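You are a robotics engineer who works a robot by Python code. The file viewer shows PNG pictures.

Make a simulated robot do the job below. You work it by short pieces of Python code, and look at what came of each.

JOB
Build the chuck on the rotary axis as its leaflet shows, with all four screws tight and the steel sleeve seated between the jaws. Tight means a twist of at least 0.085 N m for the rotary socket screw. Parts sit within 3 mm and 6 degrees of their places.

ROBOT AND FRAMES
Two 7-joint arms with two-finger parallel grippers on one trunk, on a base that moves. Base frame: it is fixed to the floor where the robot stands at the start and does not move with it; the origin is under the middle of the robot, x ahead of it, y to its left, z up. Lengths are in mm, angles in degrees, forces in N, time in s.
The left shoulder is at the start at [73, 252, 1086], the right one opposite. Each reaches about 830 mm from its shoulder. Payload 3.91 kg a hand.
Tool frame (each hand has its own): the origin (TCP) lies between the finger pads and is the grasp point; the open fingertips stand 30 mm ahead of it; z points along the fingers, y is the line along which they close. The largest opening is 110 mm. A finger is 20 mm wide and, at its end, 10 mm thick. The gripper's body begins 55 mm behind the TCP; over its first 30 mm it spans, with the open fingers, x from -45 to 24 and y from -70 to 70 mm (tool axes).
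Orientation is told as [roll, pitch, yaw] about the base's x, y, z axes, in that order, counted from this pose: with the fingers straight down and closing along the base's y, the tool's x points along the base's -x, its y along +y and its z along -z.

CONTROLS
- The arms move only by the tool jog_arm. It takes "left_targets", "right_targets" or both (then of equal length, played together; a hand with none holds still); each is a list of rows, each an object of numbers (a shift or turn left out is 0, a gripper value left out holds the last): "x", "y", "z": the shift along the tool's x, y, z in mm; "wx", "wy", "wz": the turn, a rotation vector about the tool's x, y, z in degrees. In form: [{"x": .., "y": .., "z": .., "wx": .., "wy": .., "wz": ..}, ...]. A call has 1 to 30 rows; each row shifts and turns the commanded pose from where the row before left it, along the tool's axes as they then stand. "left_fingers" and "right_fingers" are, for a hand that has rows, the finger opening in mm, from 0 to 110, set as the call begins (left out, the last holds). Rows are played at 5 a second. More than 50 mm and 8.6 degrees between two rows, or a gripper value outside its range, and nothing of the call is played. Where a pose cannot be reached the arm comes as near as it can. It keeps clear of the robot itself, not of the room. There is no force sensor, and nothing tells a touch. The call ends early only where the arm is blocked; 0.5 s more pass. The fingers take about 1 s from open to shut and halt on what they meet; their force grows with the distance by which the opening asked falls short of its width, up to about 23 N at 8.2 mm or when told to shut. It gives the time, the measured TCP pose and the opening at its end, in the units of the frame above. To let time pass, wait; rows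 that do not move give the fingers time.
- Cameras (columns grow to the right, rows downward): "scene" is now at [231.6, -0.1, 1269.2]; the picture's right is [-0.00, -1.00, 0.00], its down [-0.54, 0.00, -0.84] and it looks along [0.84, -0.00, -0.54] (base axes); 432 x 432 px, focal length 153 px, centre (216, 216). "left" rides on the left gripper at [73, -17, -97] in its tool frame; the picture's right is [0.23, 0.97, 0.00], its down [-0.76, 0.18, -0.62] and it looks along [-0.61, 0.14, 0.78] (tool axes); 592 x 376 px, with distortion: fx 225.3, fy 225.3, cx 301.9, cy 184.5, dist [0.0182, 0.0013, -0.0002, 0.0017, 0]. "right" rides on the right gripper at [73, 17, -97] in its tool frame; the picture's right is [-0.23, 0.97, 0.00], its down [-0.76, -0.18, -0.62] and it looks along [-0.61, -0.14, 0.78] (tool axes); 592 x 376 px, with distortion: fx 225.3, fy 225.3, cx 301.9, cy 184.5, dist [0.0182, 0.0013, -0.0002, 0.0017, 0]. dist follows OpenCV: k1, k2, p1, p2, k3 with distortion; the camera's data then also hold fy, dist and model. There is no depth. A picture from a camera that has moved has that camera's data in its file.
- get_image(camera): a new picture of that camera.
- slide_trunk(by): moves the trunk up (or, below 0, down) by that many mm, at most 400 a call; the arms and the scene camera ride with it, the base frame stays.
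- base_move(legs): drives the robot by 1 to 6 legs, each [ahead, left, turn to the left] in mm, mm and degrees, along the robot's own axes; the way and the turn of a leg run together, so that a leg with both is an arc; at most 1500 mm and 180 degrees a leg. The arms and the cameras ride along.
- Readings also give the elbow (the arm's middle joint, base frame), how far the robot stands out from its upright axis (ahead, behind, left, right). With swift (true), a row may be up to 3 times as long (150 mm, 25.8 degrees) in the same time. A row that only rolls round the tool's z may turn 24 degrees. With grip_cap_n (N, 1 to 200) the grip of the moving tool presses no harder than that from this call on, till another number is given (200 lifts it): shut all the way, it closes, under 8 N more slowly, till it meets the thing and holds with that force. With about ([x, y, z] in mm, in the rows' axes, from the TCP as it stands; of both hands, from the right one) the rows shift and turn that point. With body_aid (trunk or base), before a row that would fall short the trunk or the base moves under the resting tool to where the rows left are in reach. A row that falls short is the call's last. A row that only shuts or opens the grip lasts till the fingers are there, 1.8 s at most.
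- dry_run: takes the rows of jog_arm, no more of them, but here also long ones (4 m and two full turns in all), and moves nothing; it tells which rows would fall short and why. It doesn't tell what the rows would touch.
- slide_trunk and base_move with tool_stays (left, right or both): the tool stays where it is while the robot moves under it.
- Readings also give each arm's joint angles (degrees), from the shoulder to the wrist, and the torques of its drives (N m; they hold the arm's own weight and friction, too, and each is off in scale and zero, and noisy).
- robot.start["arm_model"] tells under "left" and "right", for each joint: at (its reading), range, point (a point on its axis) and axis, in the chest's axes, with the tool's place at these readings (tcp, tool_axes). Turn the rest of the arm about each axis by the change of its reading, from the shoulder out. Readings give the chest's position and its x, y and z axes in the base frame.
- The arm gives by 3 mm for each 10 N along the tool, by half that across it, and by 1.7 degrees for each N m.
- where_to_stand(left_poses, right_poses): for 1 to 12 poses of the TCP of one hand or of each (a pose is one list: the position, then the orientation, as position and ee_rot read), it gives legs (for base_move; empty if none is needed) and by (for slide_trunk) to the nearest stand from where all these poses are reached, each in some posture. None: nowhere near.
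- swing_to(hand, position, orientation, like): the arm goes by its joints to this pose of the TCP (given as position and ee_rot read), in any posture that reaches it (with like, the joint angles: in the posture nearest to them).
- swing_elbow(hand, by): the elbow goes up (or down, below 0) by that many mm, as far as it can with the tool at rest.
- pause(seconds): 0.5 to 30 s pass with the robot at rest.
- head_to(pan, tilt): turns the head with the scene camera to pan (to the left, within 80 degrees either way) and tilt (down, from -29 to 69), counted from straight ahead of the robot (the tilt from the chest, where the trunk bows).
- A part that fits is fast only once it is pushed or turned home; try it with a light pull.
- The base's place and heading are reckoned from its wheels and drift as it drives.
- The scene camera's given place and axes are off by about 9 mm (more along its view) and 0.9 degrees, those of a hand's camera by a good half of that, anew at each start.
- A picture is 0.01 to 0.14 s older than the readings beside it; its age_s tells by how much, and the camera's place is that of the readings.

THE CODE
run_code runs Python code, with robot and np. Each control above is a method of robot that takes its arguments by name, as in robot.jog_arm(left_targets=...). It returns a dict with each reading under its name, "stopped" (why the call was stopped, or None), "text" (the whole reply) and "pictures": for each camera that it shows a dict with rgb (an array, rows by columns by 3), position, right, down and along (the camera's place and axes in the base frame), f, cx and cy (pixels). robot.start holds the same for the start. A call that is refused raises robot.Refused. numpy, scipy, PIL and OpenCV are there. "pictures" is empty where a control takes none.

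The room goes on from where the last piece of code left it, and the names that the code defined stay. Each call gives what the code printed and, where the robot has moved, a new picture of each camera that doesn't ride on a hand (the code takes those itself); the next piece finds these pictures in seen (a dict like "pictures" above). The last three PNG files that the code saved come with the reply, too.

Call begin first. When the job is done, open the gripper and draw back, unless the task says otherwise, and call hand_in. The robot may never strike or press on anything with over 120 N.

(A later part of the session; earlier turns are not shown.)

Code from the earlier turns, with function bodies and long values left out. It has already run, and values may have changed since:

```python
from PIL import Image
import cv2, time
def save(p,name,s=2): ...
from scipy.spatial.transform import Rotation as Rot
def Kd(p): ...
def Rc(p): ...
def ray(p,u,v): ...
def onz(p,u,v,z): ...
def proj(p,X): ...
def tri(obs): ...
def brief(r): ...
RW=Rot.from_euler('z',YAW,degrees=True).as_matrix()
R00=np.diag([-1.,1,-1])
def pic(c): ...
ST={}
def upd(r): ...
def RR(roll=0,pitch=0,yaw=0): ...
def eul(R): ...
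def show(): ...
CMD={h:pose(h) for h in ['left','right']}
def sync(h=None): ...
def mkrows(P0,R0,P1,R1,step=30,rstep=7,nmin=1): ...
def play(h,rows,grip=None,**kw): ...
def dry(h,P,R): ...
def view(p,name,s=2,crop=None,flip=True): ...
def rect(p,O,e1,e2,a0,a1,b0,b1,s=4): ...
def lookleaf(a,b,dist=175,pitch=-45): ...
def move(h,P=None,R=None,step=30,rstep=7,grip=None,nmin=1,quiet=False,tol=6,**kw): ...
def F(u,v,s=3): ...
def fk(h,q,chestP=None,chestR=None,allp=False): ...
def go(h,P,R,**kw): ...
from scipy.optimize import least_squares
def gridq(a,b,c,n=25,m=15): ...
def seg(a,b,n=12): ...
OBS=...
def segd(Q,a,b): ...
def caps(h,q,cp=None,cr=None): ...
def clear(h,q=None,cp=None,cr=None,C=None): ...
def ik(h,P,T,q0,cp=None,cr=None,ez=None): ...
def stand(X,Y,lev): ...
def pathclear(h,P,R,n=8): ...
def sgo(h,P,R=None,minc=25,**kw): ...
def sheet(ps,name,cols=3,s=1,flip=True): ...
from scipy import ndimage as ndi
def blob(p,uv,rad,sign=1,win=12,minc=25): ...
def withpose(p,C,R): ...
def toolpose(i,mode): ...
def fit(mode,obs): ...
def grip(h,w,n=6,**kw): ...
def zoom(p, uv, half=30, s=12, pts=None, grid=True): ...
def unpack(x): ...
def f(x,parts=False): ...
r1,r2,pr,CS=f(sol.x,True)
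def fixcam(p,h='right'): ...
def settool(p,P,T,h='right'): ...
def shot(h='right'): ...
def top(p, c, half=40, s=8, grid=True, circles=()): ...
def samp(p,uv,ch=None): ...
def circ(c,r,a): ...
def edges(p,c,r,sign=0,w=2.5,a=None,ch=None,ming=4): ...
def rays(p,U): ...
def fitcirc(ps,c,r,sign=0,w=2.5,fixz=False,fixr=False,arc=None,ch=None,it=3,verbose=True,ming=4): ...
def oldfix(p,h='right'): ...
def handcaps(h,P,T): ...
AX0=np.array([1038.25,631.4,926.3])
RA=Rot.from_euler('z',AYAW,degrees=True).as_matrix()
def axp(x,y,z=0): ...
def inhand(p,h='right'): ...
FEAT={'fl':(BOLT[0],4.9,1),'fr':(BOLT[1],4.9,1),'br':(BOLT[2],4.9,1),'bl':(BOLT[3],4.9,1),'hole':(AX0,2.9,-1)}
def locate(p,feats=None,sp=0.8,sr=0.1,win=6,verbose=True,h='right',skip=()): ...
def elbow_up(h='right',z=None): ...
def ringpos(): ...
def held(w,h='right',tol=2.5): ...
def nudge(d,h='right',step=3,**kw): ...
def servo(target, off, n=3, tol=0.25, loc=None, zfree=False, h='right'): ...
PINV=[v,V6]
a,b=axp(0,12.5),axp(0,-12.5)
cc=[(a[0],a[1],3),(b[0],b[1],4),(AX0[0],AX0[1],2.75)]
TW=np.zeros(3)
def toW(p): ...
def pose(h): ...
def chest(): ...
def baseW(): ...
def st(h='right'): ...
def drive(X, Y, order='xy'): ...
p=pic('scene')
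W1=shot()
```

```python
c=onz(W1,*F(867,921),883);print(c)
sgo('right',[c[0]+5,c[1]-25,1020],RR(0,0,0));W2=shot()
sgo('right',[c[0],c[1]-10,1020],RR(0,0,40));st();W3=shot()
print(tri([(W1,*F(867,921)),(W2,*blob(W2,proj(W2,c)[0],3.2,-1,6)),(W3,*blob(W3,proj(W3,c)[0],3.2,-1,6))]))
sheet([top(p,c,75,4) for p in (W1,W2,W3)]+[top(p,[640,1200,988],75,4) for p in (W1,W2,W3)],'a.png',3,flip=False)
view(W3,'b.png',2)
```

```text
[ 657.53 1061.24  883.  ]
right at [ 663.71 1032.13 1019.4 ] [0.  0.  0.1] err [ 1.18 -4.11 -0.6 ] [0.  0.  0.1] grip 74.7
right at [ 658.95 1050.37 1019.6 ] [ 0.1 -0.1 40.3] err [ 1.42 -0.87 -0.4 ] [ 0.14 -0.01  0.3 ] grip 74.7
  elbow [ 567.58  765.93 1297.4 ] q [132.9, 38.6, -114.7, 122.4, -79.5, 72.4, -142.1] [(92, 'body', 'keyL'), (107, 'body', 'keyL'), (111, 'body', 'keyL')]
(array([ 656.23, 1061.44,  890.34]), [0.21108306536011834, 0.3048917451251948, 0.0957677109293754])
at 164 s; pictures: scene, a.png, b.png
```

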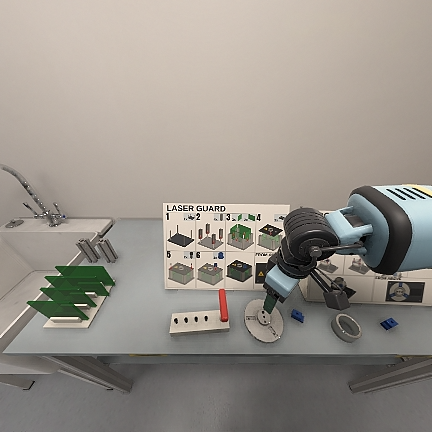

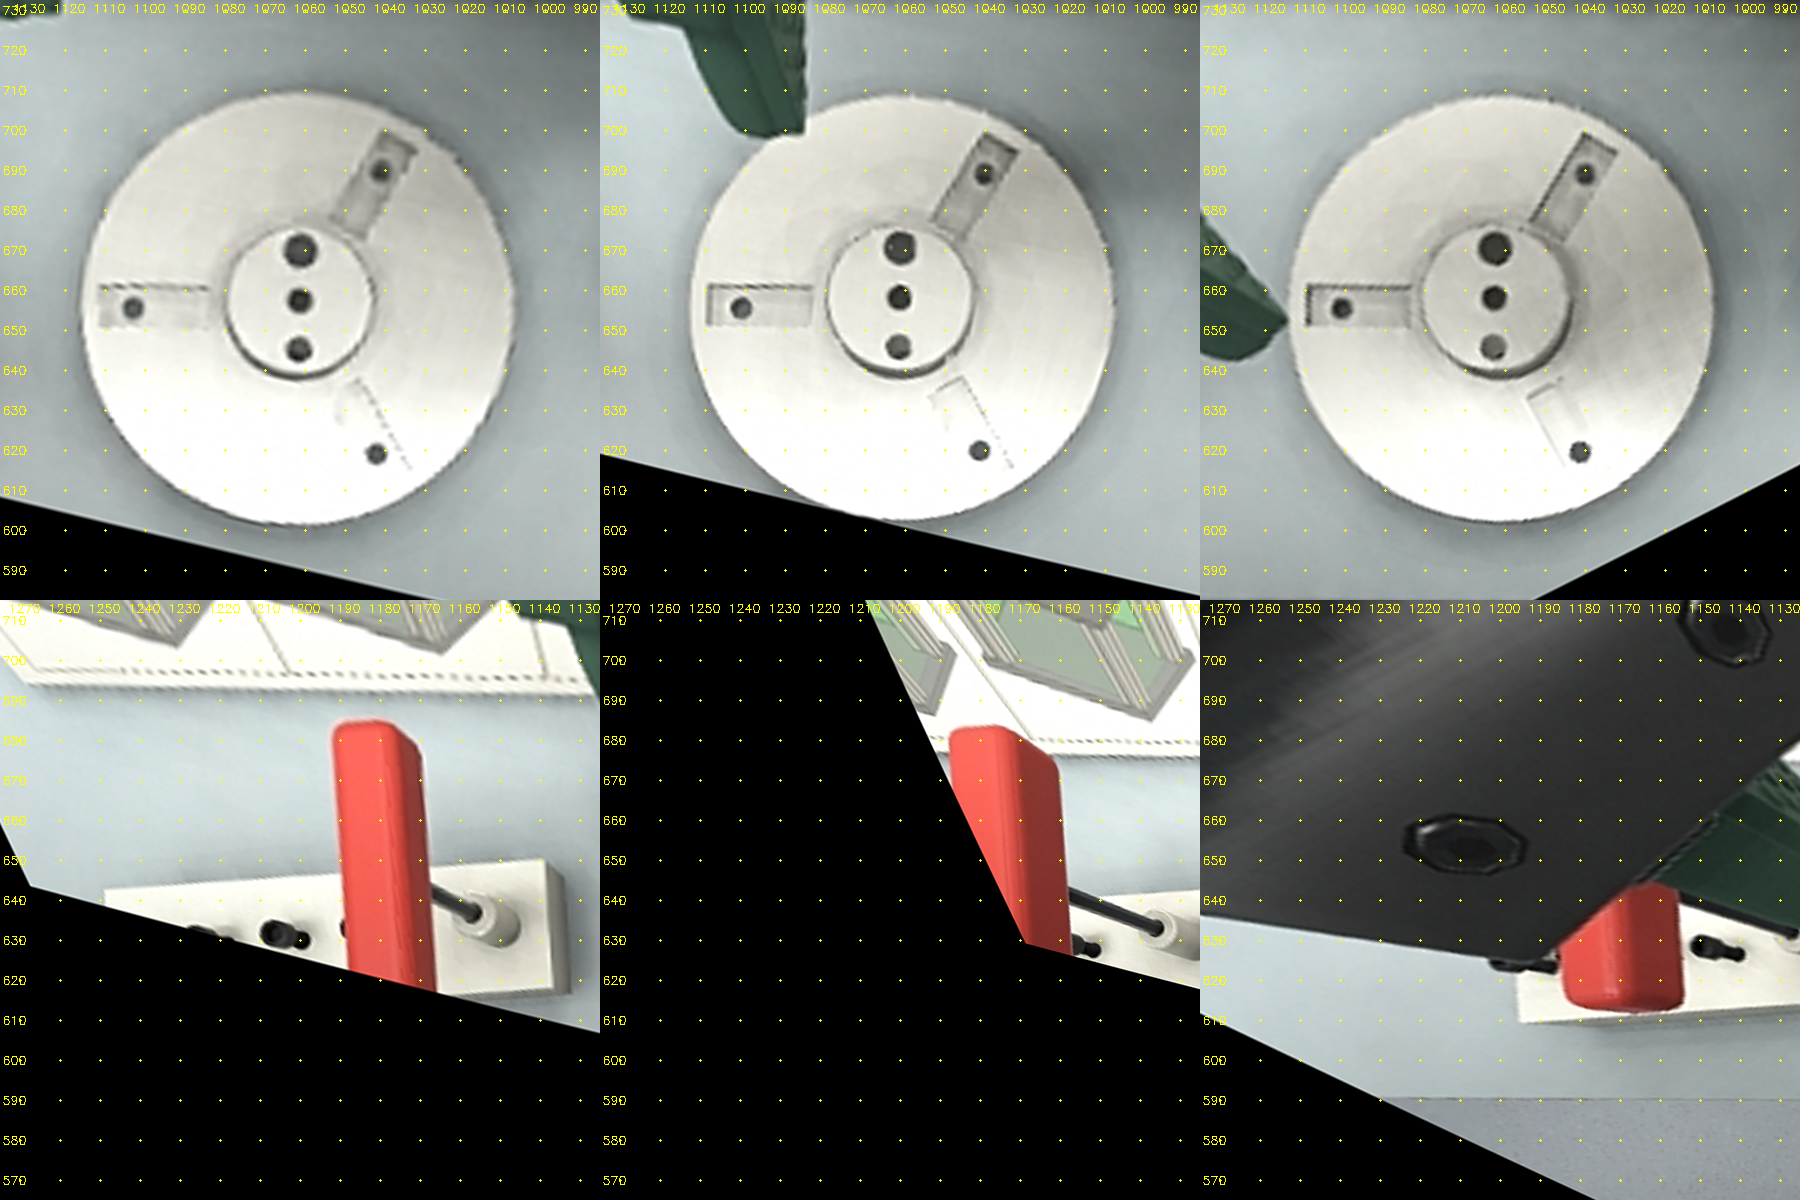

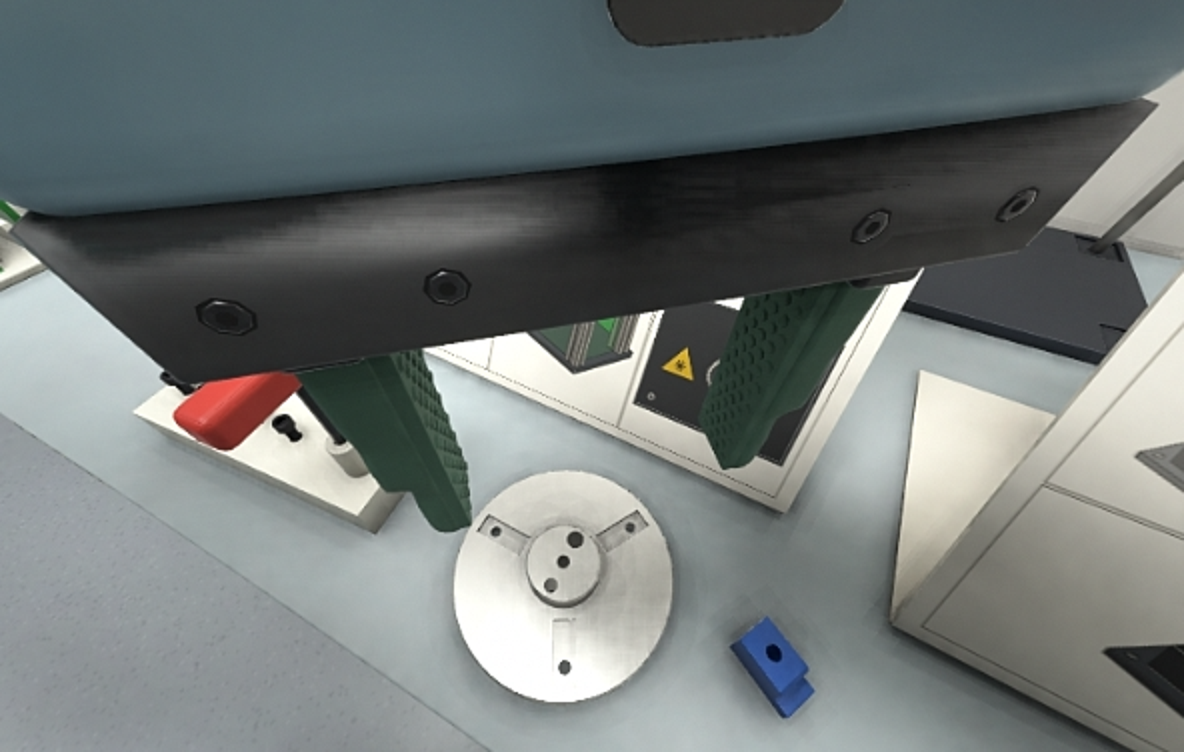

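```python
OBS['keyL']=np.vstack([seg([615,1178+d,z],[685,1185+d,z]) for d in (-8,8) for z in (970,990)])
WV=[W1,W2,W3]
for P,e in [([657,1061,960],(0,0,40)),([600,1061,960],(0,0,0)),([660,990,960],(0,0,0)),([640,1110,1050],(0,0,-45)),([657,1061,960],(0,0,-45)),([657,1061,960],(0,0,0))]:
    sgo('right',P,RR(*e),quiet=True);WV.append(shot())
def ba(ps,feats,win=5,sp=0.6,sr=0.07,it=2,ties=(),verbose=True,manual=None):
    names=list(feats);X0=np.array([feats[n][0] for n in names],float);cur=list(ps)
    for k in range(it):
        ob=[]
        for i,p in enumerate(cur):
            for j,n in enumerate(names):
                if manual and n in manual: 
                    if i in manual[n]: ob.append((i,j,np.array(manual[n][i],float)))
                    continue
                if (X0[j]-p['position'])@p['along']<20: continue
                c=blob(p,proj(p,X0[j])[0],feats[n][1]*225/np.linalg.norm(X0[j]-p['position']),feats[n][2],win if k==0 else 3)
                if c is not None: ob.append((i,j,c))
        m=len(names)*3
        mk=lambda x:[settool(p,p['tcp']+d[:3],Rot.from_rotvec(d[3:],degrees=True).as_matrix()@p['T']) for p,d in zip(ps,x[m:].reshape(-1,6))]
        def f(x):
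            cs=mk(x);Xs=x[:m].reshape(-1,3);U=[proj(c,Xs) for c in cs]
            return np.concatenate([(U[i][j]-c)/0.15 for i,j,c in ob]+[(x[m:].reshape(-1,6)/[sp,sp,sp,sr,sr,sr]).ravel(),(x[:m]-X0.ravel())/30]+[(Xs[[names.index(n) for n in t],2]-Xs[names.index(t[0]),2])/0.03 for t in ties])
        s=least_squares(f,np.r_[X0.ravel(),np.zeros(6*len(ps))],loss='soft_l1',f_scale=2);X0=s.x[:m].reshape(-1,3);cur=mk(s.x)
    if verbose:
        for j,n in enumerate(names): print(n,X0[j],'views',[i for i,jj,c in ob if jj==j])
        print('rms px',(s.fun[:2*len(ob)]*0.15).std())
    return dict(zip(names,X0)),cur
PF={'c':([657.5,1061.3,883],2.8,-1),'L':([670,1061.3,883],4.2,-1),'S':([645,1061.4,883],3.2,-1),
    'h1':(onz(W1,*F(767,953),869),2.8,-1),'h2':(onz(W1,*F(895,832),869),2.8,-1),'h3':(onz(W1,*F(937,1017),869),2.8,-1)}
PX,WC=ba(WV,PF,ties=[('c','L','S'),('h1','h2','h3')])
for n in PX: d=PX[n]-PX['c'];print(n,np.hypot(*d[:2]).round(2),np.degrees(np.arctan2(d[1],d[0])).round(2),d[2].round(2))
pc=PX['c']
rim=fitcirc([WC[i] for i in (0,3,4,5,7,8)],[pc[0],pc[1],872],55.5,-1,3,arc=(-60,60))
hub=fitcirc([WC[i] for i in (3,4,5,7,8)],pc,18,0,1.5,arc=(-60,60))
sheet([top(WC[i],[pc[0],pc[1],rim[2]],60,5,circles=[(rim[0],rim[1],rim[3])]) for i in (3,4,5,6,7,8)],'a.png',3,flip=False)
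```

```text
c [ 658.2  1061.83  881.6 ] views [0, 1, 2, 3, 4, 5, 6, 7, 8]
L [ 670.58 1061.64  881.6 ] views [0, 1, 2, 3, 4, 5, 7, 8]
S [ 645.75 1062.08  881.61] views [0, 1, 2, 3, 5, 6, 7, 8]
h1 [ 658.85 1104.64  867.68] views [0, 1, 2, 3, 5, 6, 7, 8]
h2 [ 694.56 1039.89  867.68] views [0, 1, 2, 3, 4, 6, 7, 8]
h3 [ 620.76 1041.15  867.68] views [0, 1, 2, 3, 5, 6, 7, 8]
rms px 0.11041057966135454
c 0.0 0.0 0.0
L 12.38 -0.91 -0.0
S 12.46 178.89 0.0
h1 42.81 89.14 -13.93
h2 42.47 -31.12 -13.93
h3 42.77 -151.08 -13.93
circle [ 658.39 1061.77  870.6    55.67] n 213 mad 0.11
circle [ 657.83 1061.72  881.41   18.27] n 202 mad 0.2
at 173 s; pictures: scene, a.png
```

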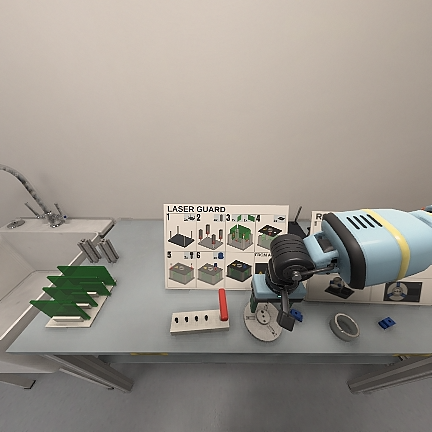

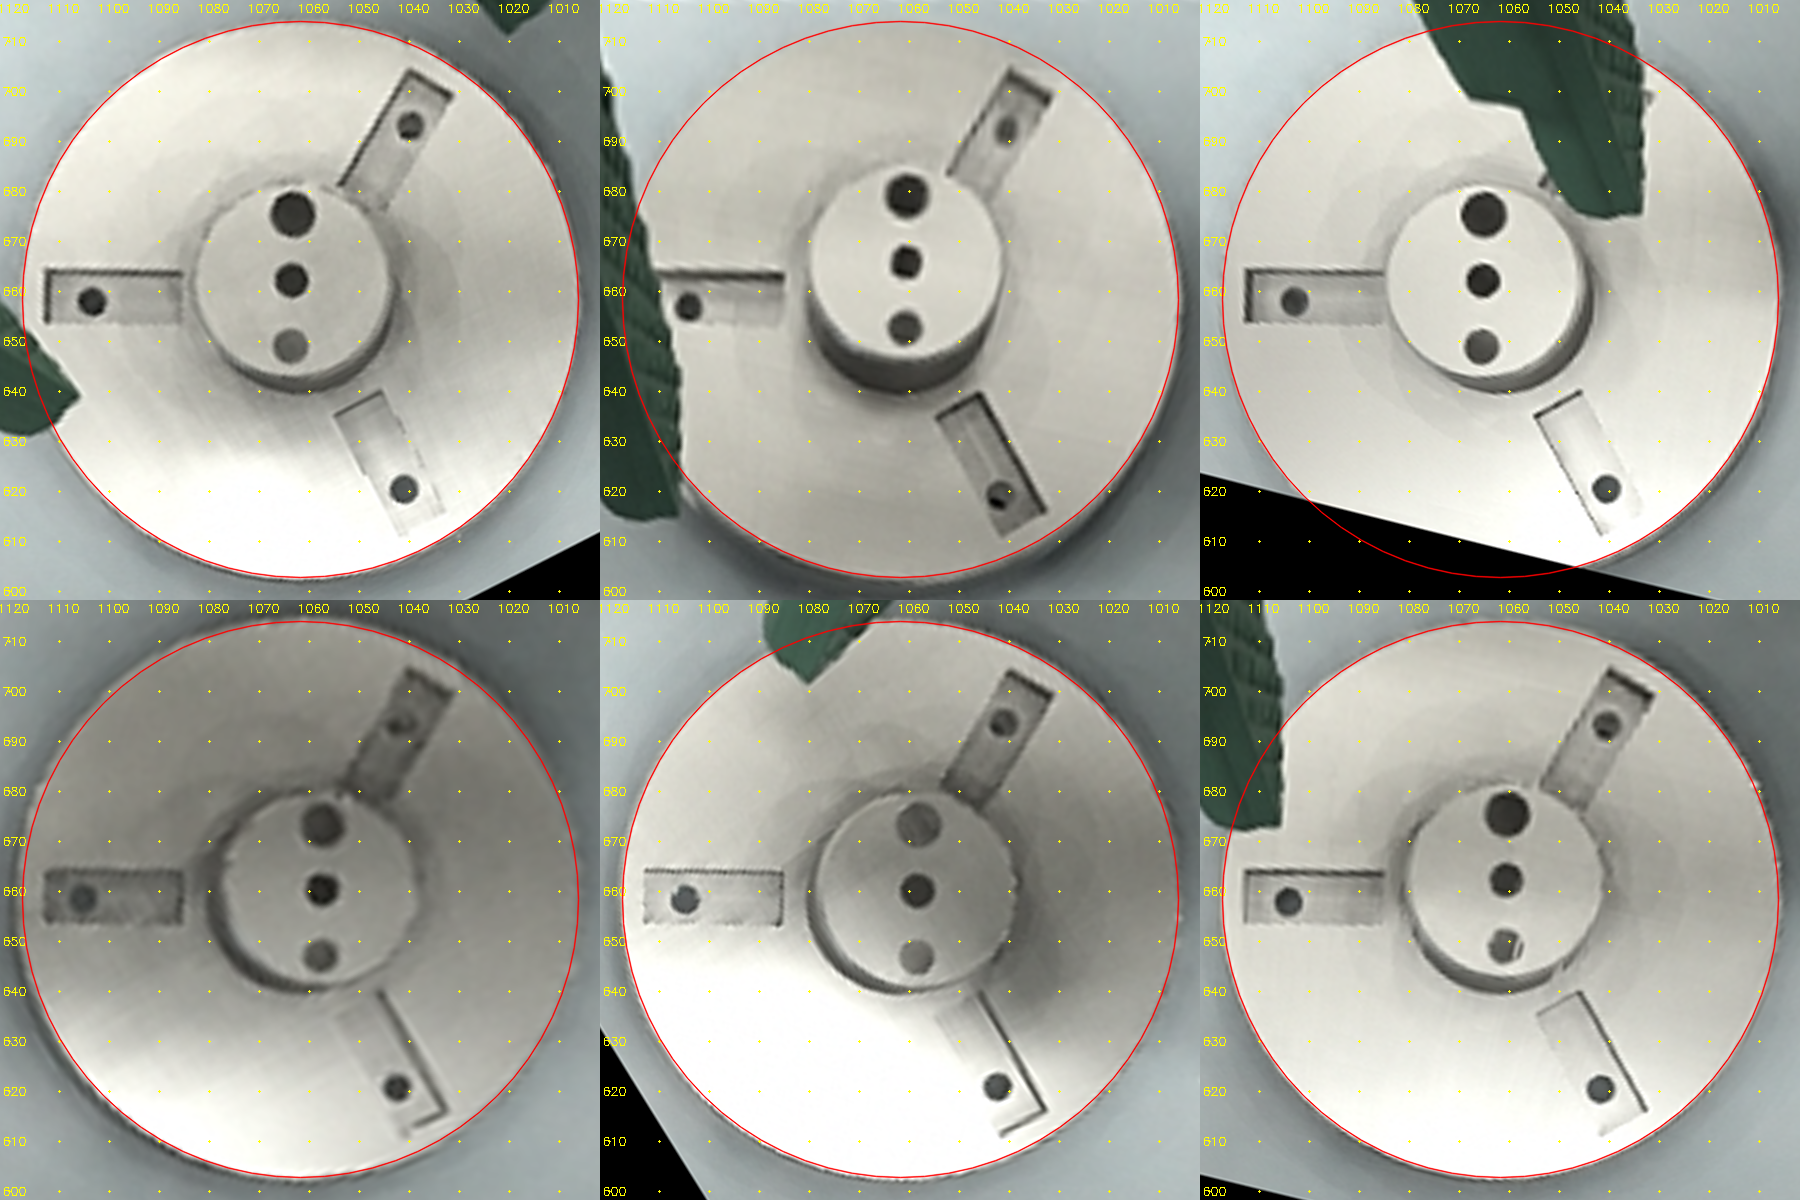

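```python
PLM={'c':([0,0,21],2.8,-1),'L':([12.5,0,21],4.2,-1),'S':([-12.5,0,21],3.2,-1)}   # plate frame: origin bottom centre, x to the wide hole
for n,a in (('h1',90),('h2',-30),('h3',-150)): PLM[n]=([42.7*np.cos(np.radians(a)),42.7*np.sin(np.radians(a)),7],2.8,-1)
def fitbody(p,model,P,R,free=(0,1,2,5),win=5,prior=(20,20,20,5,5,20),verbose=True,skip=()):
    P=np.array(P,float)
    for k in range(2):
        ob=[]
        for n,(x,r,sg) in model.items():
            if n in skip: continue
            Xf=P+R@np.array(x,float);c=blob(p,proj(p,Xf)[0],r*225/np.linalg.norm(Xf-p['position']),sg,win if k==0 else 3)
            if c is not None: ob.append((n,np.array(x,float),c))
        def un(y):
            x=np.zeros(6);x[list(free)]=y;return P+x[:3],Rot.from_rotvec(x[3:],degrees=True).as_matrix()@R
        def f(y):
            a,b=un(y);return np.concatenate([(proj(p,a+b@x)[0]-c)/0.15 for n,x,c in ob]+[y/np.array(prior)[list(free)]])
        s=least_squares(f,np.zeros(len(free)),loss='soft_l1',f_scale=2);P,R=un(s.x)
    if verbose: print('body',[o[0] for o in ob],P,Rot.from_matrix(R).as_euler('xyz',degrees=True),'res',np.abs(s.fun[:2*len(ob)]*0.15).max().round(2))
    return P,R
Rz=lambda a:Rot.from_euler('z',a,degrees=True).as_matrix()
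grip('right',60)
sgo('right',[657.5,1062.5,930],RR(0,0,55),step=15);st()
for i in range(2):
    v=shot();P,R=fitbody(v,PLM,[658.2,1061.8,860.6],Rz(-1))
    e=P+[0,0,41.3+(28 if i==0 else 0)]-v['tcp'];print('e',e);nudge(e,step=8)
v=shot();P,R=fitbody(inhand(v),PLM,[0,0,-41.3],Rz(-56));view(v,'a.png',2)
```

```text
right at [ 658.02 1060.89  931.3 ] [ 0.  -0.2 54.8] err [ 0.52 -1.61  1.3 ] [ 0.16 -0.12 -0.2 ] grip 59.7
  elbow [ 597.59  792.83 1261.2 ] q [124.7, 33.0, -122.8, 119.9, -90.7, 62.5, -151.6] [(37, 'body', 'keyL'), (51, 'body', 'keyL'), (66, 'body', 'keyL')]
body ['c', 'L', 'S', 'h1', 'h3'] [ 658.4  1062.86  861.42] [ 0.    0.   -1.01] res 0.1
e [-0.25  1.62  0.02]
body ['c', 'L', 'S', 'h1', 'h3'] [ 658.2  1062.69  860.18] [ 0.    0.   -0.83] res 0.22
e [ -0.27  -0.1  -27.98]
body ['c', 'L', 'S', 'h1', 'h3'] [  0.44  -0.52 -41.8 ] [  0.     0.   -55.79] res 0.18
at 179 s; pictures: scene, a.png
```

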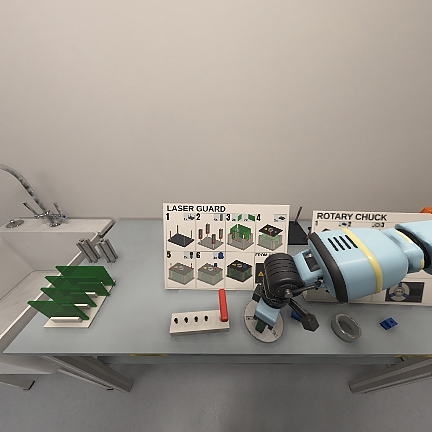

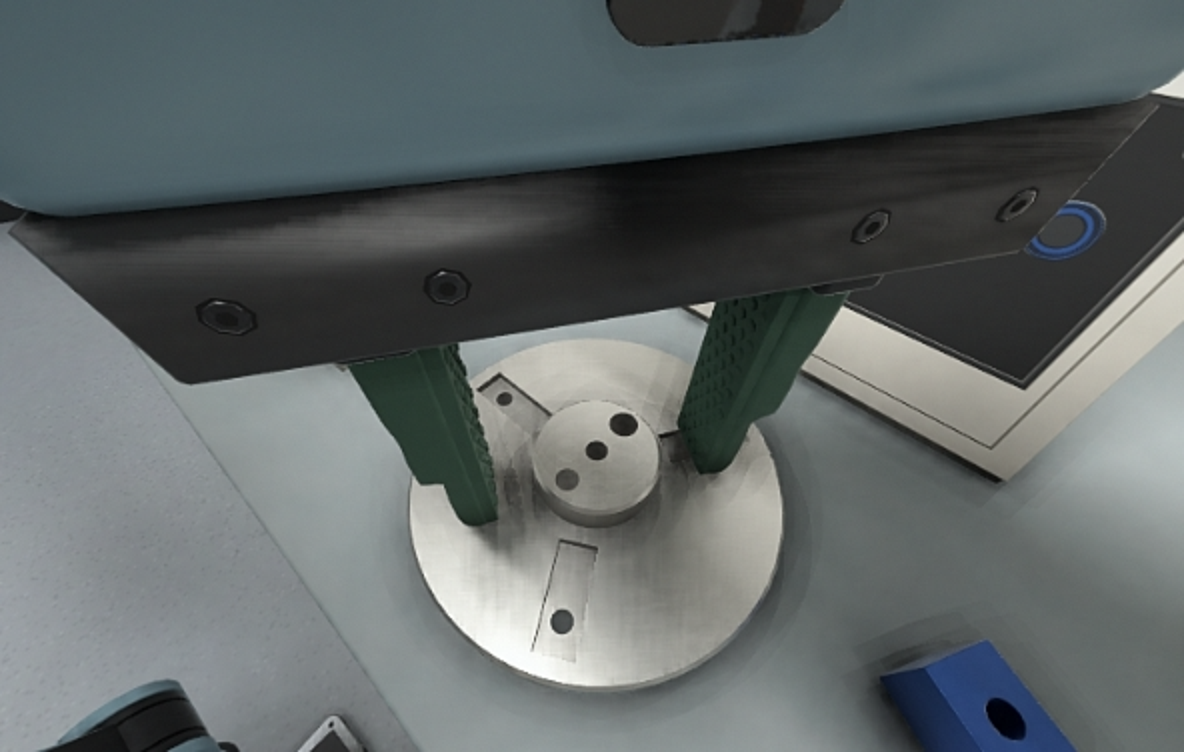

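```python
nudge([0.6,0.1,-1.0]);print(grip('right',0,8))
def platepos():
    global PLH
    v=shot();print('grip',ST['right_grip_width'],end=' ');PLH=fitbody(inhand(v),PLM,[0,0,-41],Rz(-56),free=(0,1,2,3,4,5),prior=(20,20,20,2,2,20));return v
platepos();w=ST['right_grip_width']
nudge([0,0,6],step=3);platepos();held(w)
upd(robot.pause(seconds=4));platepos();held(w)
nudge([0,0,14],step=14);platepos();held(w)
nudge([0,0,25],step=8);v=platepos();held(w)
view(v,'a.png',2)
```

```text
36.9
grip 36.9 body ['c', 'L', 'h3'] [ -0.02  -0.09 -41.13] [ -0.96   0.52 -56.1 ] res 0.03
grip 36.9 body ['c', 'L', 'h3'] [ -0.09  -0.18 -41.1 ] [ -1.18   0.33 -56.27] res 0.04
grip 36.9 body ['c', 'L', 'h3'] [ -0.06  -0.14 -41.09] [ -1.04   0.36 -56.23] res 0.03
grip 36.9 body ['c', 'L', 'h3'] [ -0.42  -0.19 -40.9 ] [ -1.68   0.68 -56.37] res 0.05
grip 36.9 body ['c', 'L', 'S', 'h3'] [ -0.7   -0.7  -40.98] [ -3.4   -0.13 -56.82] res 0.1
at 188 s; pictures: scene, a.png
```

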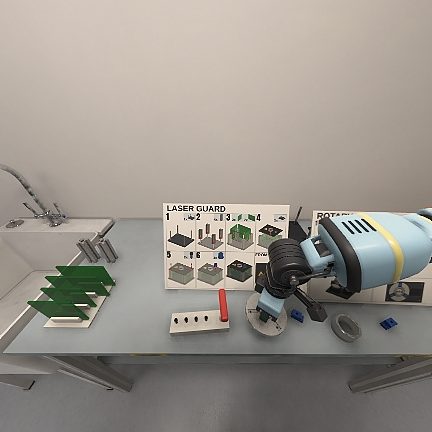

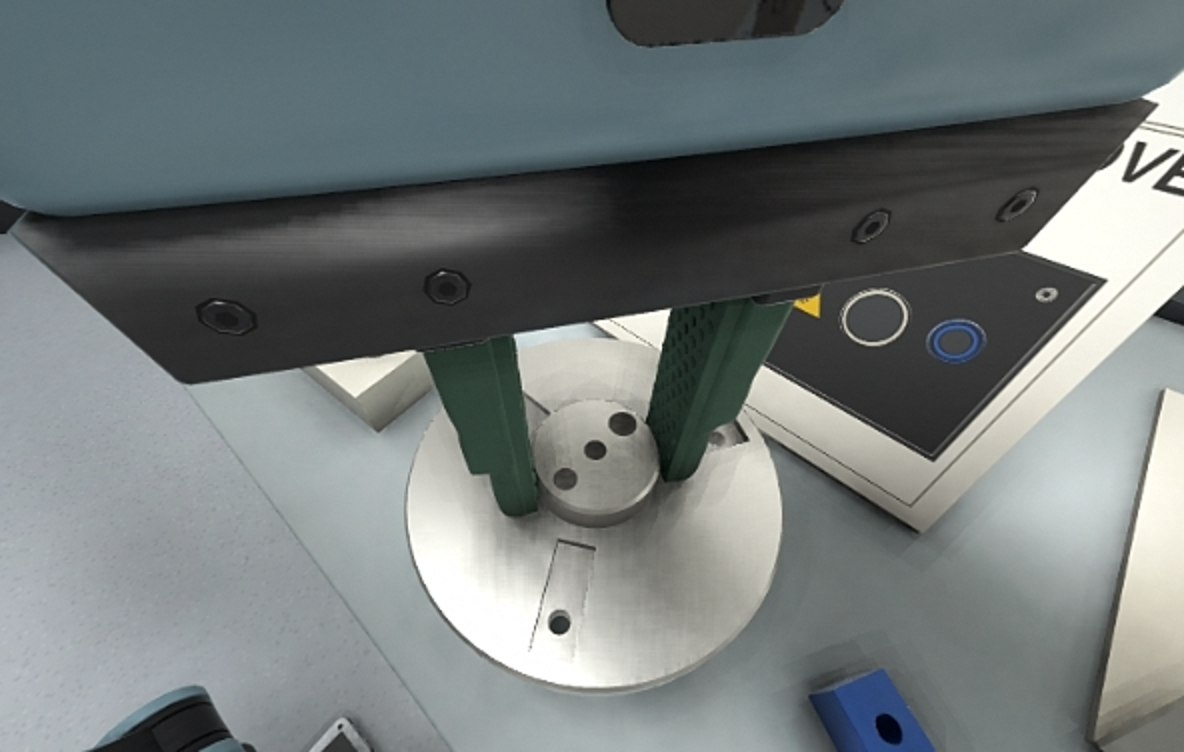

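```python
REFPL=v
for z in (985,1040,1100):
    sgo('right',[660,1062,z],step=10,quiet=True);held(w)
sgo('right',[680,1040,1160],RR(0,0,10),step=10,rstep=5);held(w);st()
sgo('right',[720,1030,1225],RR(0,0,-30),step=10,rstep=5);held(w);st()
v=platepos()
for q in (REFPL,v): fitcirc([inhand(q)],[0,0,-31.1],55.8,0,2,arc=(120,240),fixr=True,fixz=True)
view(v,'a.png',2)
```

```text
right at [ 680.16 1037.6  1159.2 ] [ 0.1  0.2 10.1] err [ 0.16 -2.4  -0.8 ] [0.06 0.21 0.1 ] grip 36.9
  elbow [ 529.78  773.26 1372.7 ] q [151.2, 37.7, -114.1, 111.8, -58.8, 82.3, -125.4] [(185, 'body', 'leafA'), (196, 'body', 'leafB'), (201, 'body', 'leafA')]
right at [ 721.43 1027.41 1222.4 ] [ -0.1   0.1 -30. ] err [ 1.43 -2.59 -2.6 ] [-0.04  0.14  0.  ] grip 36.9
  elbow [ 530.01  786.98 1388.1 ] q [151.9, 34.7, -111.0, 97.1, -55.5, 91.5, -93.6] [(193, 'body', 'leafB'), (212, 'body', 'leafB'), (214, 'body', 'leafA')]
grip 36.9 body ['c', 'L', 'S'] [  0.71  -0.33 -41.53] [ -0.    -0.51 -56.49] res 0.07
circle [  0.46  -0.09 -31.1   55.8 ] n 42 mad 0.1
circle [  0.45   0.11 -31.1   55.8 ] n 42 mad 0.12
at 197 s; pictures: scene, a.png
```

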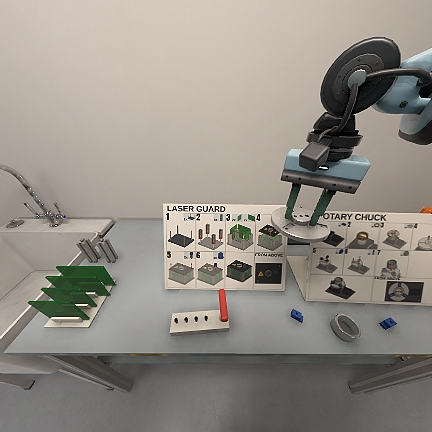

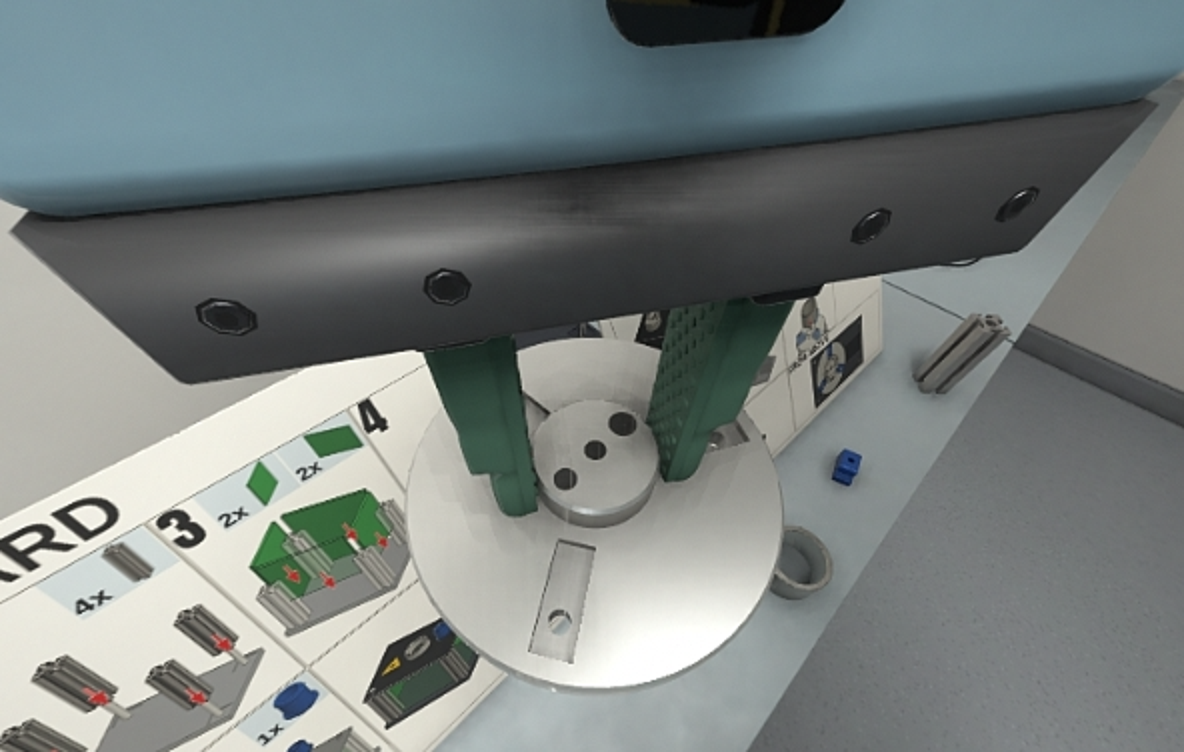

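```python
drive(470,760,'yx');held(w);sync();show()
sheet([top(CS[i],[1050,760,871],130,2.3) for i in (0,2,4,5,12,3)],'a.png',3,flip=False)
```

```text
base [469.79 765.41] -0.1 right-cmd [-5.76 -2.89 -0.8 ]
left [ 721.91 1211.65 1199.4 ] [ -0.2 -14.8  -0. ] grip 109.9 q [101.4, 107.4, -43.0, 132.5, -67.3, 103.4, -149.4]
right [ 922.11  587.79 1224.2 ] [  0.2   0.  -29.9] grip 36.9 q [151.9, 34.7, -111.0, 97.2, -55.7, 91.4, -93.6]
base (array([469.79, 765.41]), np.float64(-0.10000000000000497)) trunk [-458.0, 56.0] t 203.3 stopped None
at 203 s; pictures: scene, a.png
```

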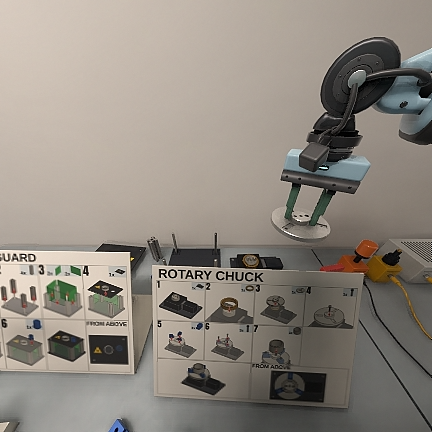

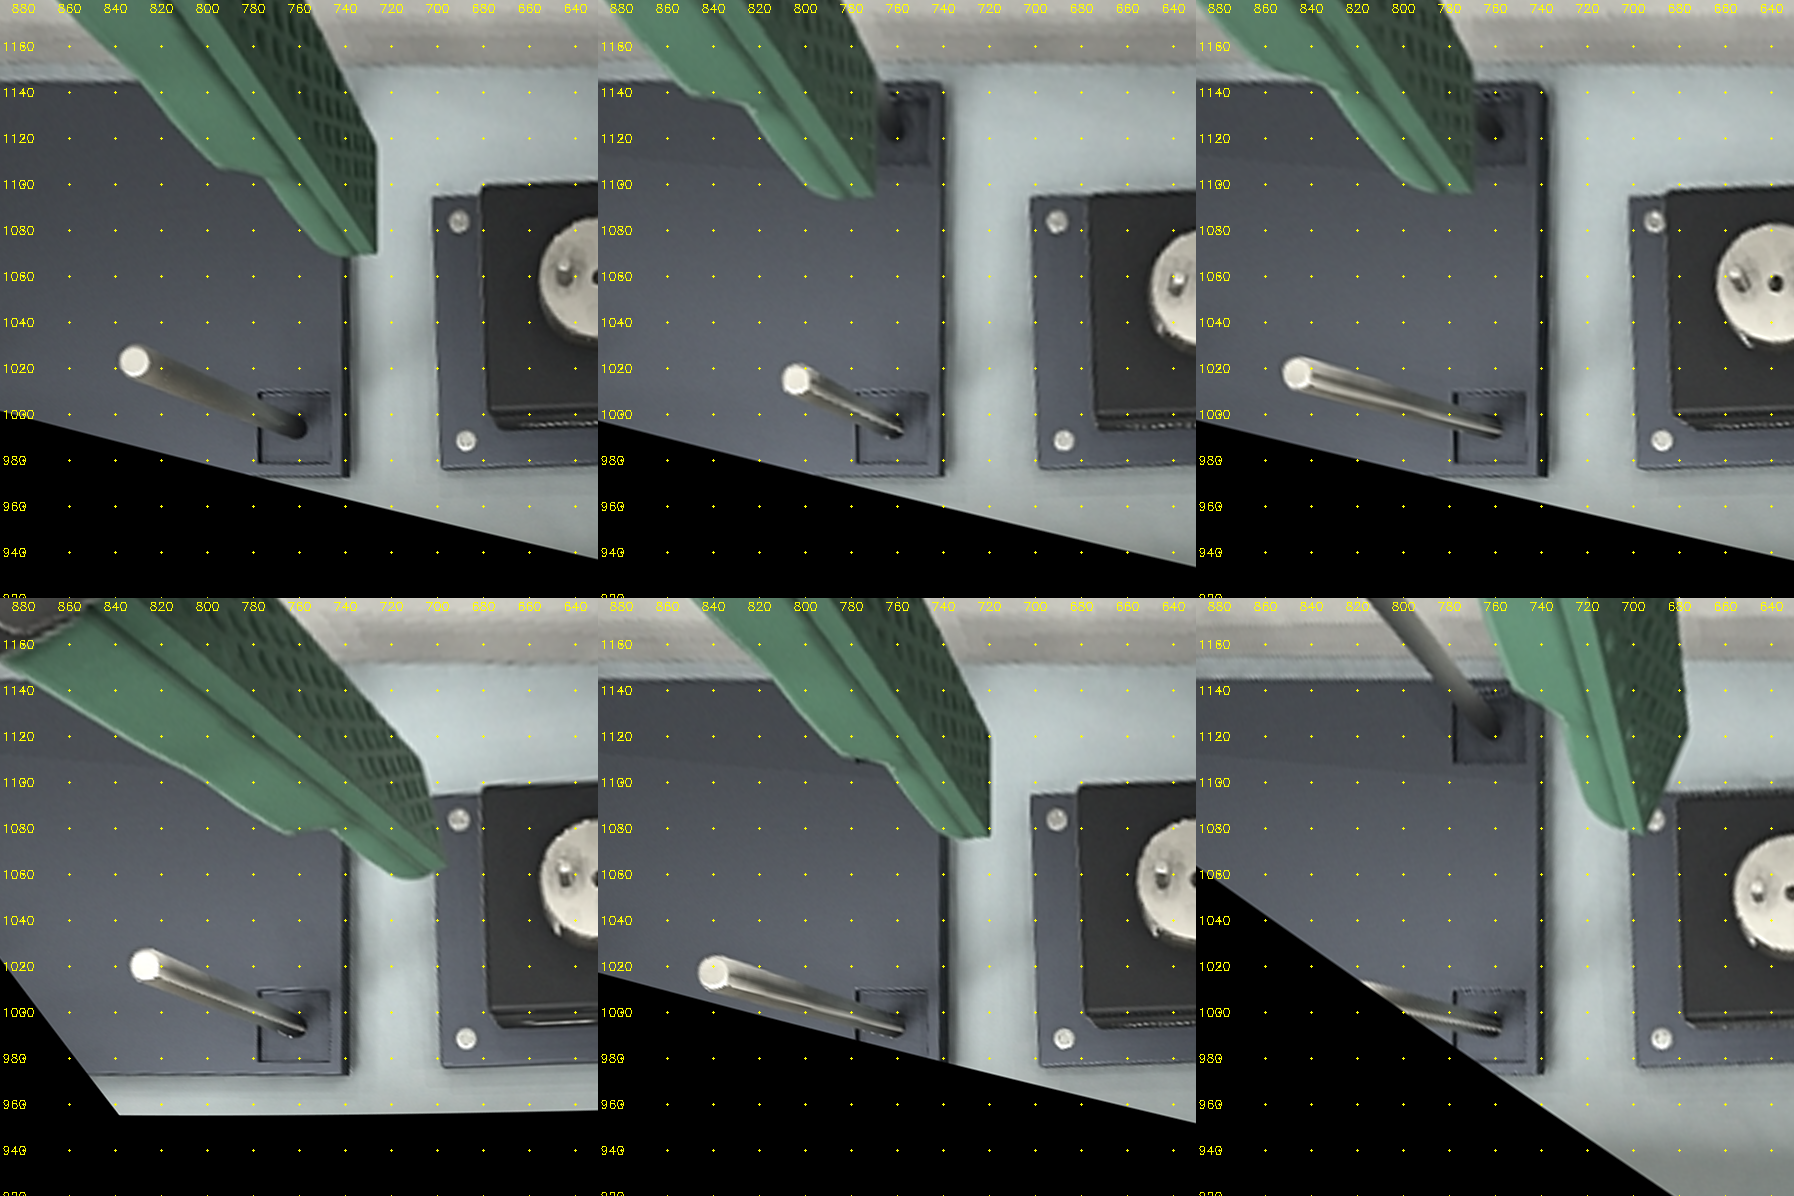

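```python
# vertical faces: end points (2D), outward normal; light outside, dark inside
def face(a,b,n): return dict(a=np.array(a,float)[:2],b=np.array(b,float)[:2],n=np.array(n,float)[:2],par=np.array([0,0,870.5,860.5]))
FACES=[face(axp(-57.5,62),axp(-57.5,-122),-RA[:,0]),face(axp(57.5,62),axp(57.5,-122),RA[:,0]),face(axp(-52,67.5),axp(52,67.5),RA[:,1]),face(axp(-52,-127.5),axp(52,-127.5),-RA[:,1]),
       face([980,742],[1138,742],[0,-1]),face([974.5,748],[974.5,940],[-1,0]),face([1144.5,748],[1144.5,900],[1,0])]
def faceline(fc,C,par=None):
    par=fc['par'] if par is None else par
    a=fc['a']+fc['n']*par[0];b=fc['b']+fc['n']*par[1];z=par[3] if (C[:2]-a)@fc['n']>0 else par[2]
    return np.r_[a,z],np.r_[b,z]
def handmask(p,held=None):
    im=p['rgb'].astype(int);m=((im[...,1]>im[...,0]+12)&(im[...,1]>im[...,2]+5))
    m=ndi.binary_opening(m,iterations=1);H,W=m.shape;yy,xx=np.mgrid[:H,:W]
    m|=yy>231-(xx-180)*0.165
    if held is not None:
        hv=inhand(p);pts=proj(hv,held).astype(np.int32);mm=np.zeros((H,W),np.uint8);cv2.fillConvexPoly(mm,cv2.convexHull(pts),1);m|=mm>0
    return ndi.binary_dilation(m,iterations=4)
def faceobs(p,fc,w,mask,g):
    a,b=faceline(fc,p['position']);n=int(np.linalg.norm(b-a)/5);s=np.linspace(0,1,n);Xs=a+(b-a)*s[:,None]
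    ok=((Xs-p['position'])@p['along']>0.35*np.linalg.norm(Xs-p['position'],axis=1))
    if ok.sum()<2: return np.zeros((0,2))
    Xs=Xs[ok];U=proj(p,Xs);Tn=proj(p,Xs+(b-a)/np.linalg.norm(b-a))-U;Nn=np.c_[-Tn[:,1],Tn[:,0]];Nn/=np.linalg.norm(Nn,axis=1)[:,None]
    Nn*=np.sign(((proj(p,Xs+np.r_[fc['n'],0])-U)*Nn).sum(1))[:,None]
    ok=(U[:,0]>6)&(U[:,0]<585)&(U[:,1]>6)&(U[:,1]<369);U,Nn=U[ok],Nn[ok]
    ok=~mask[U[:,1].astype(int),U[:,0].astype(int)];U,Nn=U[ok],Nn[ok]
    if not len(U): return np.zeros((0,2))
    t=np.arange(-w-2,w+2.01,0.1);Q=U[:,None]+Nn[:,None]*t[None,:,None]
    I=ndi.map_coordinates(g,[Q[...,1],Q[...,0]],order=3,mode='nearest');G=ndi.gaussian_filter1d(I,5,axis=1,order=1)*10
    k=G[:,20:-20].argmax(1)+20;i=np.arange(len(U));ok=(k>21)&(k<len(t)-22)&(I[i,np.minimum(k+18,len(t)-1)]-I[i,k-18]>22)
    return Q[i,k][ok]
def lineres(C,D,a,b):
    n=np.cross(a-C,b-C);n/=np.linalg.norm(n);return D@n*225
REFV=CS+PINV
prep=[(p,handmask(p),p['rgb'].astype('f4').mean(2)) for p in REFV]
for fc in FACES:
    for it in range(2):
        O=[(p['position'],rays(p,U)) for p,m,g in prep for U in [faceobs(p,fc,3 if it==0 else 1.5,m,g)] if len(U)>2]
        s=least_squares(lambda x:np.concatenate([lineres(C,D,*faceline(fc,C,x)) for C,D in O]+[(x[2:]-[870.5,860.5])*1.0]),fc['par'],loss='cauchy',f_scale=0.3);fc['par']=s.x
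    print(fc['par'],len(O),len(s.fun),np.median(np.abs(s.fun)).round(2))
def locate(p,feats=None,sp=0.8,sr=0.1,win=5,verbose=True,h='right',skip=(),held=None,useedges=True):
    feats=FEAT if feats is None else feats
    mask=handmask(p,held if held is not None else HELD);g=p['rgb'].astype('f4').mean(2);q=p;x=np.zeros(6)
    mk=lambda x:settool(p,p['tcp']+x[:3],Rot.from_rotvec(x[3:],degrees=True).as_matrix()@p['T'],h)
    for it in range(2):
        ob=[]
        for n,(Xf,r,sg) in feats.items():
            if n in skip or (Xf-q['position'])@q['along']<20: continue
            uv=proj(q,Xf)[0]
            if not(3<uv[0]<588 and 3<uv[1]<372) or mask[int(uv[1]),int(uv[0])]: continue
            c=blob(q,uv,r*225/np.linalg.norm(Xf-q['position']),sg,win if it==0 else 2.5)
            if c is not None: ob.append((n,Xf,c))
        E=[(fc,rays(q,U)@Rc(q)) for fc in FACES for U in [faceobs(q,fc,win if it==0 else 1.5,mask,g)] if len(U)>2] if useedges else []
        def f(x):
            q=mk(x);C=q['position'];R=Rc(q)
            return np.concatenate([(proj(q,Xf)[0]-c)/0.15 for n,Xf,c in ob]+[lineres(C,D@R.T,*faceline(fc,C))/0.6 for fc,D in E]+[x[:3]/sp,x[3:]/sr])
        s=least_squares(f,x,loss='soft_l1' if it==0 else 'cauchy',f_scale=1.5);x=s.x;q=mk(x)
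    sd=np.sqrt(np.diag(np.linalg.inv(s.jac.T@s.jac)))
    if verbose: print('locate',[o[0] for o in ob],'edges',[len(D) for fc,D in E],'corr',x,'sd',sd[:3],'maxres',np.abs(s.fun[:2*len(ob)]*0.15).max(initial=0).round(2),'tcp',q['tcp'],'tcp-cmd',q['tcp']-p['cmd'][0] if 'cmd' in p else '')
    q['nfeat']=len(ob);q['sd']=sd;return q
HELD=None
for p in PINV[-3:]+[CS[8],CS[12]]:
    q=dict(p);q['cmd']=(p['tcp'],p['T']);locate(settool(q,p['tcp']+[1,-1,0.5],p['T']),feats={})
```

```text
[  2.2    1.82 872.07 860.73] 18 548 0.1
[  2.01   2.18 869.75 860.5 ] 15 317 0.1
[  2.     1.98 869.9  860.5 ] 17 280 0.1
[  1.71   1.61 869.96 860.5 ] 18 196 0.09
[  0.94   1.15 870.5  861.27] 16 344 0.09
[  1.37   1.06 870.5  860.5 ] 3 79 0.08
[ -0.18  -0.08 872.09 860.5 ] 12 189 0.1
locate [] edges [28, 19, 8, 27] corr [-1.04  0.93 -0.49  0.01  0.02 -0.04] sd [0.16 0.21 0.19] maxres 0.0 tcp [1037.75  632.04  943.95] tcp-cmd [-0.04 -0.07  0.01]
locate [] edges [26, 13, 7, 23] corr [-0.97  1.01 -0.41  0.02  0.01  0.03] sd [0.16 0.22 0.19] maxres 0.0 tcp [1039.62  631.44  941.09] tcp-cmd [0.03 0.01 0.09]
locate [] edges [28, 4, 15, 8, 22, 24] corr [-1.04  0.88 -0.3   0.05  0.01 -0.  ] sd [0.26 0.25 0.21] maxres 0.0 tcp [1037.15  631.46  998.06] tcp-cmd [-0.04 -0.12  0.2 ]
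locate [] edges [31, 36, 13, 11, 12, 7] corr [-0.27  0.26 -0.33  0.01  0.02 -0.01] sd [0.36 0.37 0.32] maxres 0.0 tcp [1020.28  619.48 1079.87] tcp-cmd [ 0.73 -0.74  0.17]
locate [] edges [29, 17, 20, 11, 18, 16] corr [-1.08  0.76  0.85  0.05  0.03 -0.  ] sd [0.38 0.37 0.3 ] maxres 0.0 tcp [1019.58  619.58 1059.95] tcp-cmd [-0.08 -0.24  1.35]
at 203 s; pictures: none, as the robot has not moved
```

```python
a_=np.radians(np.arange(0,360,10))
HELD=np.vstack([circ([0,0,-31],57,a_),circ([0,0,-41],57,a_)])
def anchor(v,q,rot=True):
    # v: picture as read, q: the same as located; shift the frame so that the readings agree
    global RW,TW
    a=Rot.from_matrix(q['T']@v['T'].T).as_rotvec(degrees=True)[2] if rot else 0;Rr=Rz(a)
    d=q['tcp']-v['tcp'];d[2]=0
    tf=lambda P:Rr@(P-v['tcp'])+v['tcp']+d
    TW=tf(TW);RW=RW@Rr.T
    for h in CMD: CMD[h]=(tf(CMD[h][0]),Rr@CMD[h][1])
    print('anchored by',d,round(a,2))
sgo('right',[1010,520,1215],RR(0,0,-10),step=12);held(w)
sgo('right',[1030,500,1110],RR(0,0,0),step=12);held(w);st()
v=shot();q=locate(v,sp=8,sr=0.3,win=9)
def overlay(q,name='a.png',s=3):
    im=cv2.resize(q['rgb'],None,fx=s,fy=s,interpolation=cv2.INTER_CUBIC)
    P=np.vstack([seg(*faceline(fc,q['position']),20) for fc in FACES]+[f[0][None] for f in FEAT.values()])
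    P=P[(P-q['position'])@q['along']>30]
    for u in proj(q,P): cv2.circle(im,(int(round((u[0]+.5)*s-.5)),int(round((u[1]+.5)*s-.5))),2,(255,0,0),-1)
    Image.fromarray(im[:240*s][::-1,::-1]).save(name)
overlay(q)
```

```text
right at [1011.25  519.71 1216.2 ] [-0.1  0.1 -9.9] err [ 1.25 -0.29  1.2 ] [-0.08  0.12  0.1 ] grip 36.9
right at [1031.6   499.77 1110.1 ] [-0.1  0.3 -0.2] err [ 1.6  -0.23  0.1 ] [-0.1  0.3 -0.2] grip 36.9
  elbow [ 773.71  335.52 1310.  ] q [134.3, 36.9, -114.1, 79.7, -68.9, 86.1, -141.9] [(79, 'wrist', 'wall'), (83, 'fore2', 'wall'), (83, 'neck', 'wall')]
locate ['hole'] edges [6, 16, 12, 20, 18] corr [ 6.03 -0.75 -0.74  0.03 -0.14 -0.05] sd [0.52 0.43 1.51] maxres 0.02 tcp [1037.73  499.03 1109.3 ] tcp-cmd [ 7.73 -0.97 -0.7 ]
at 208 s; pictures: scene, a.png
```

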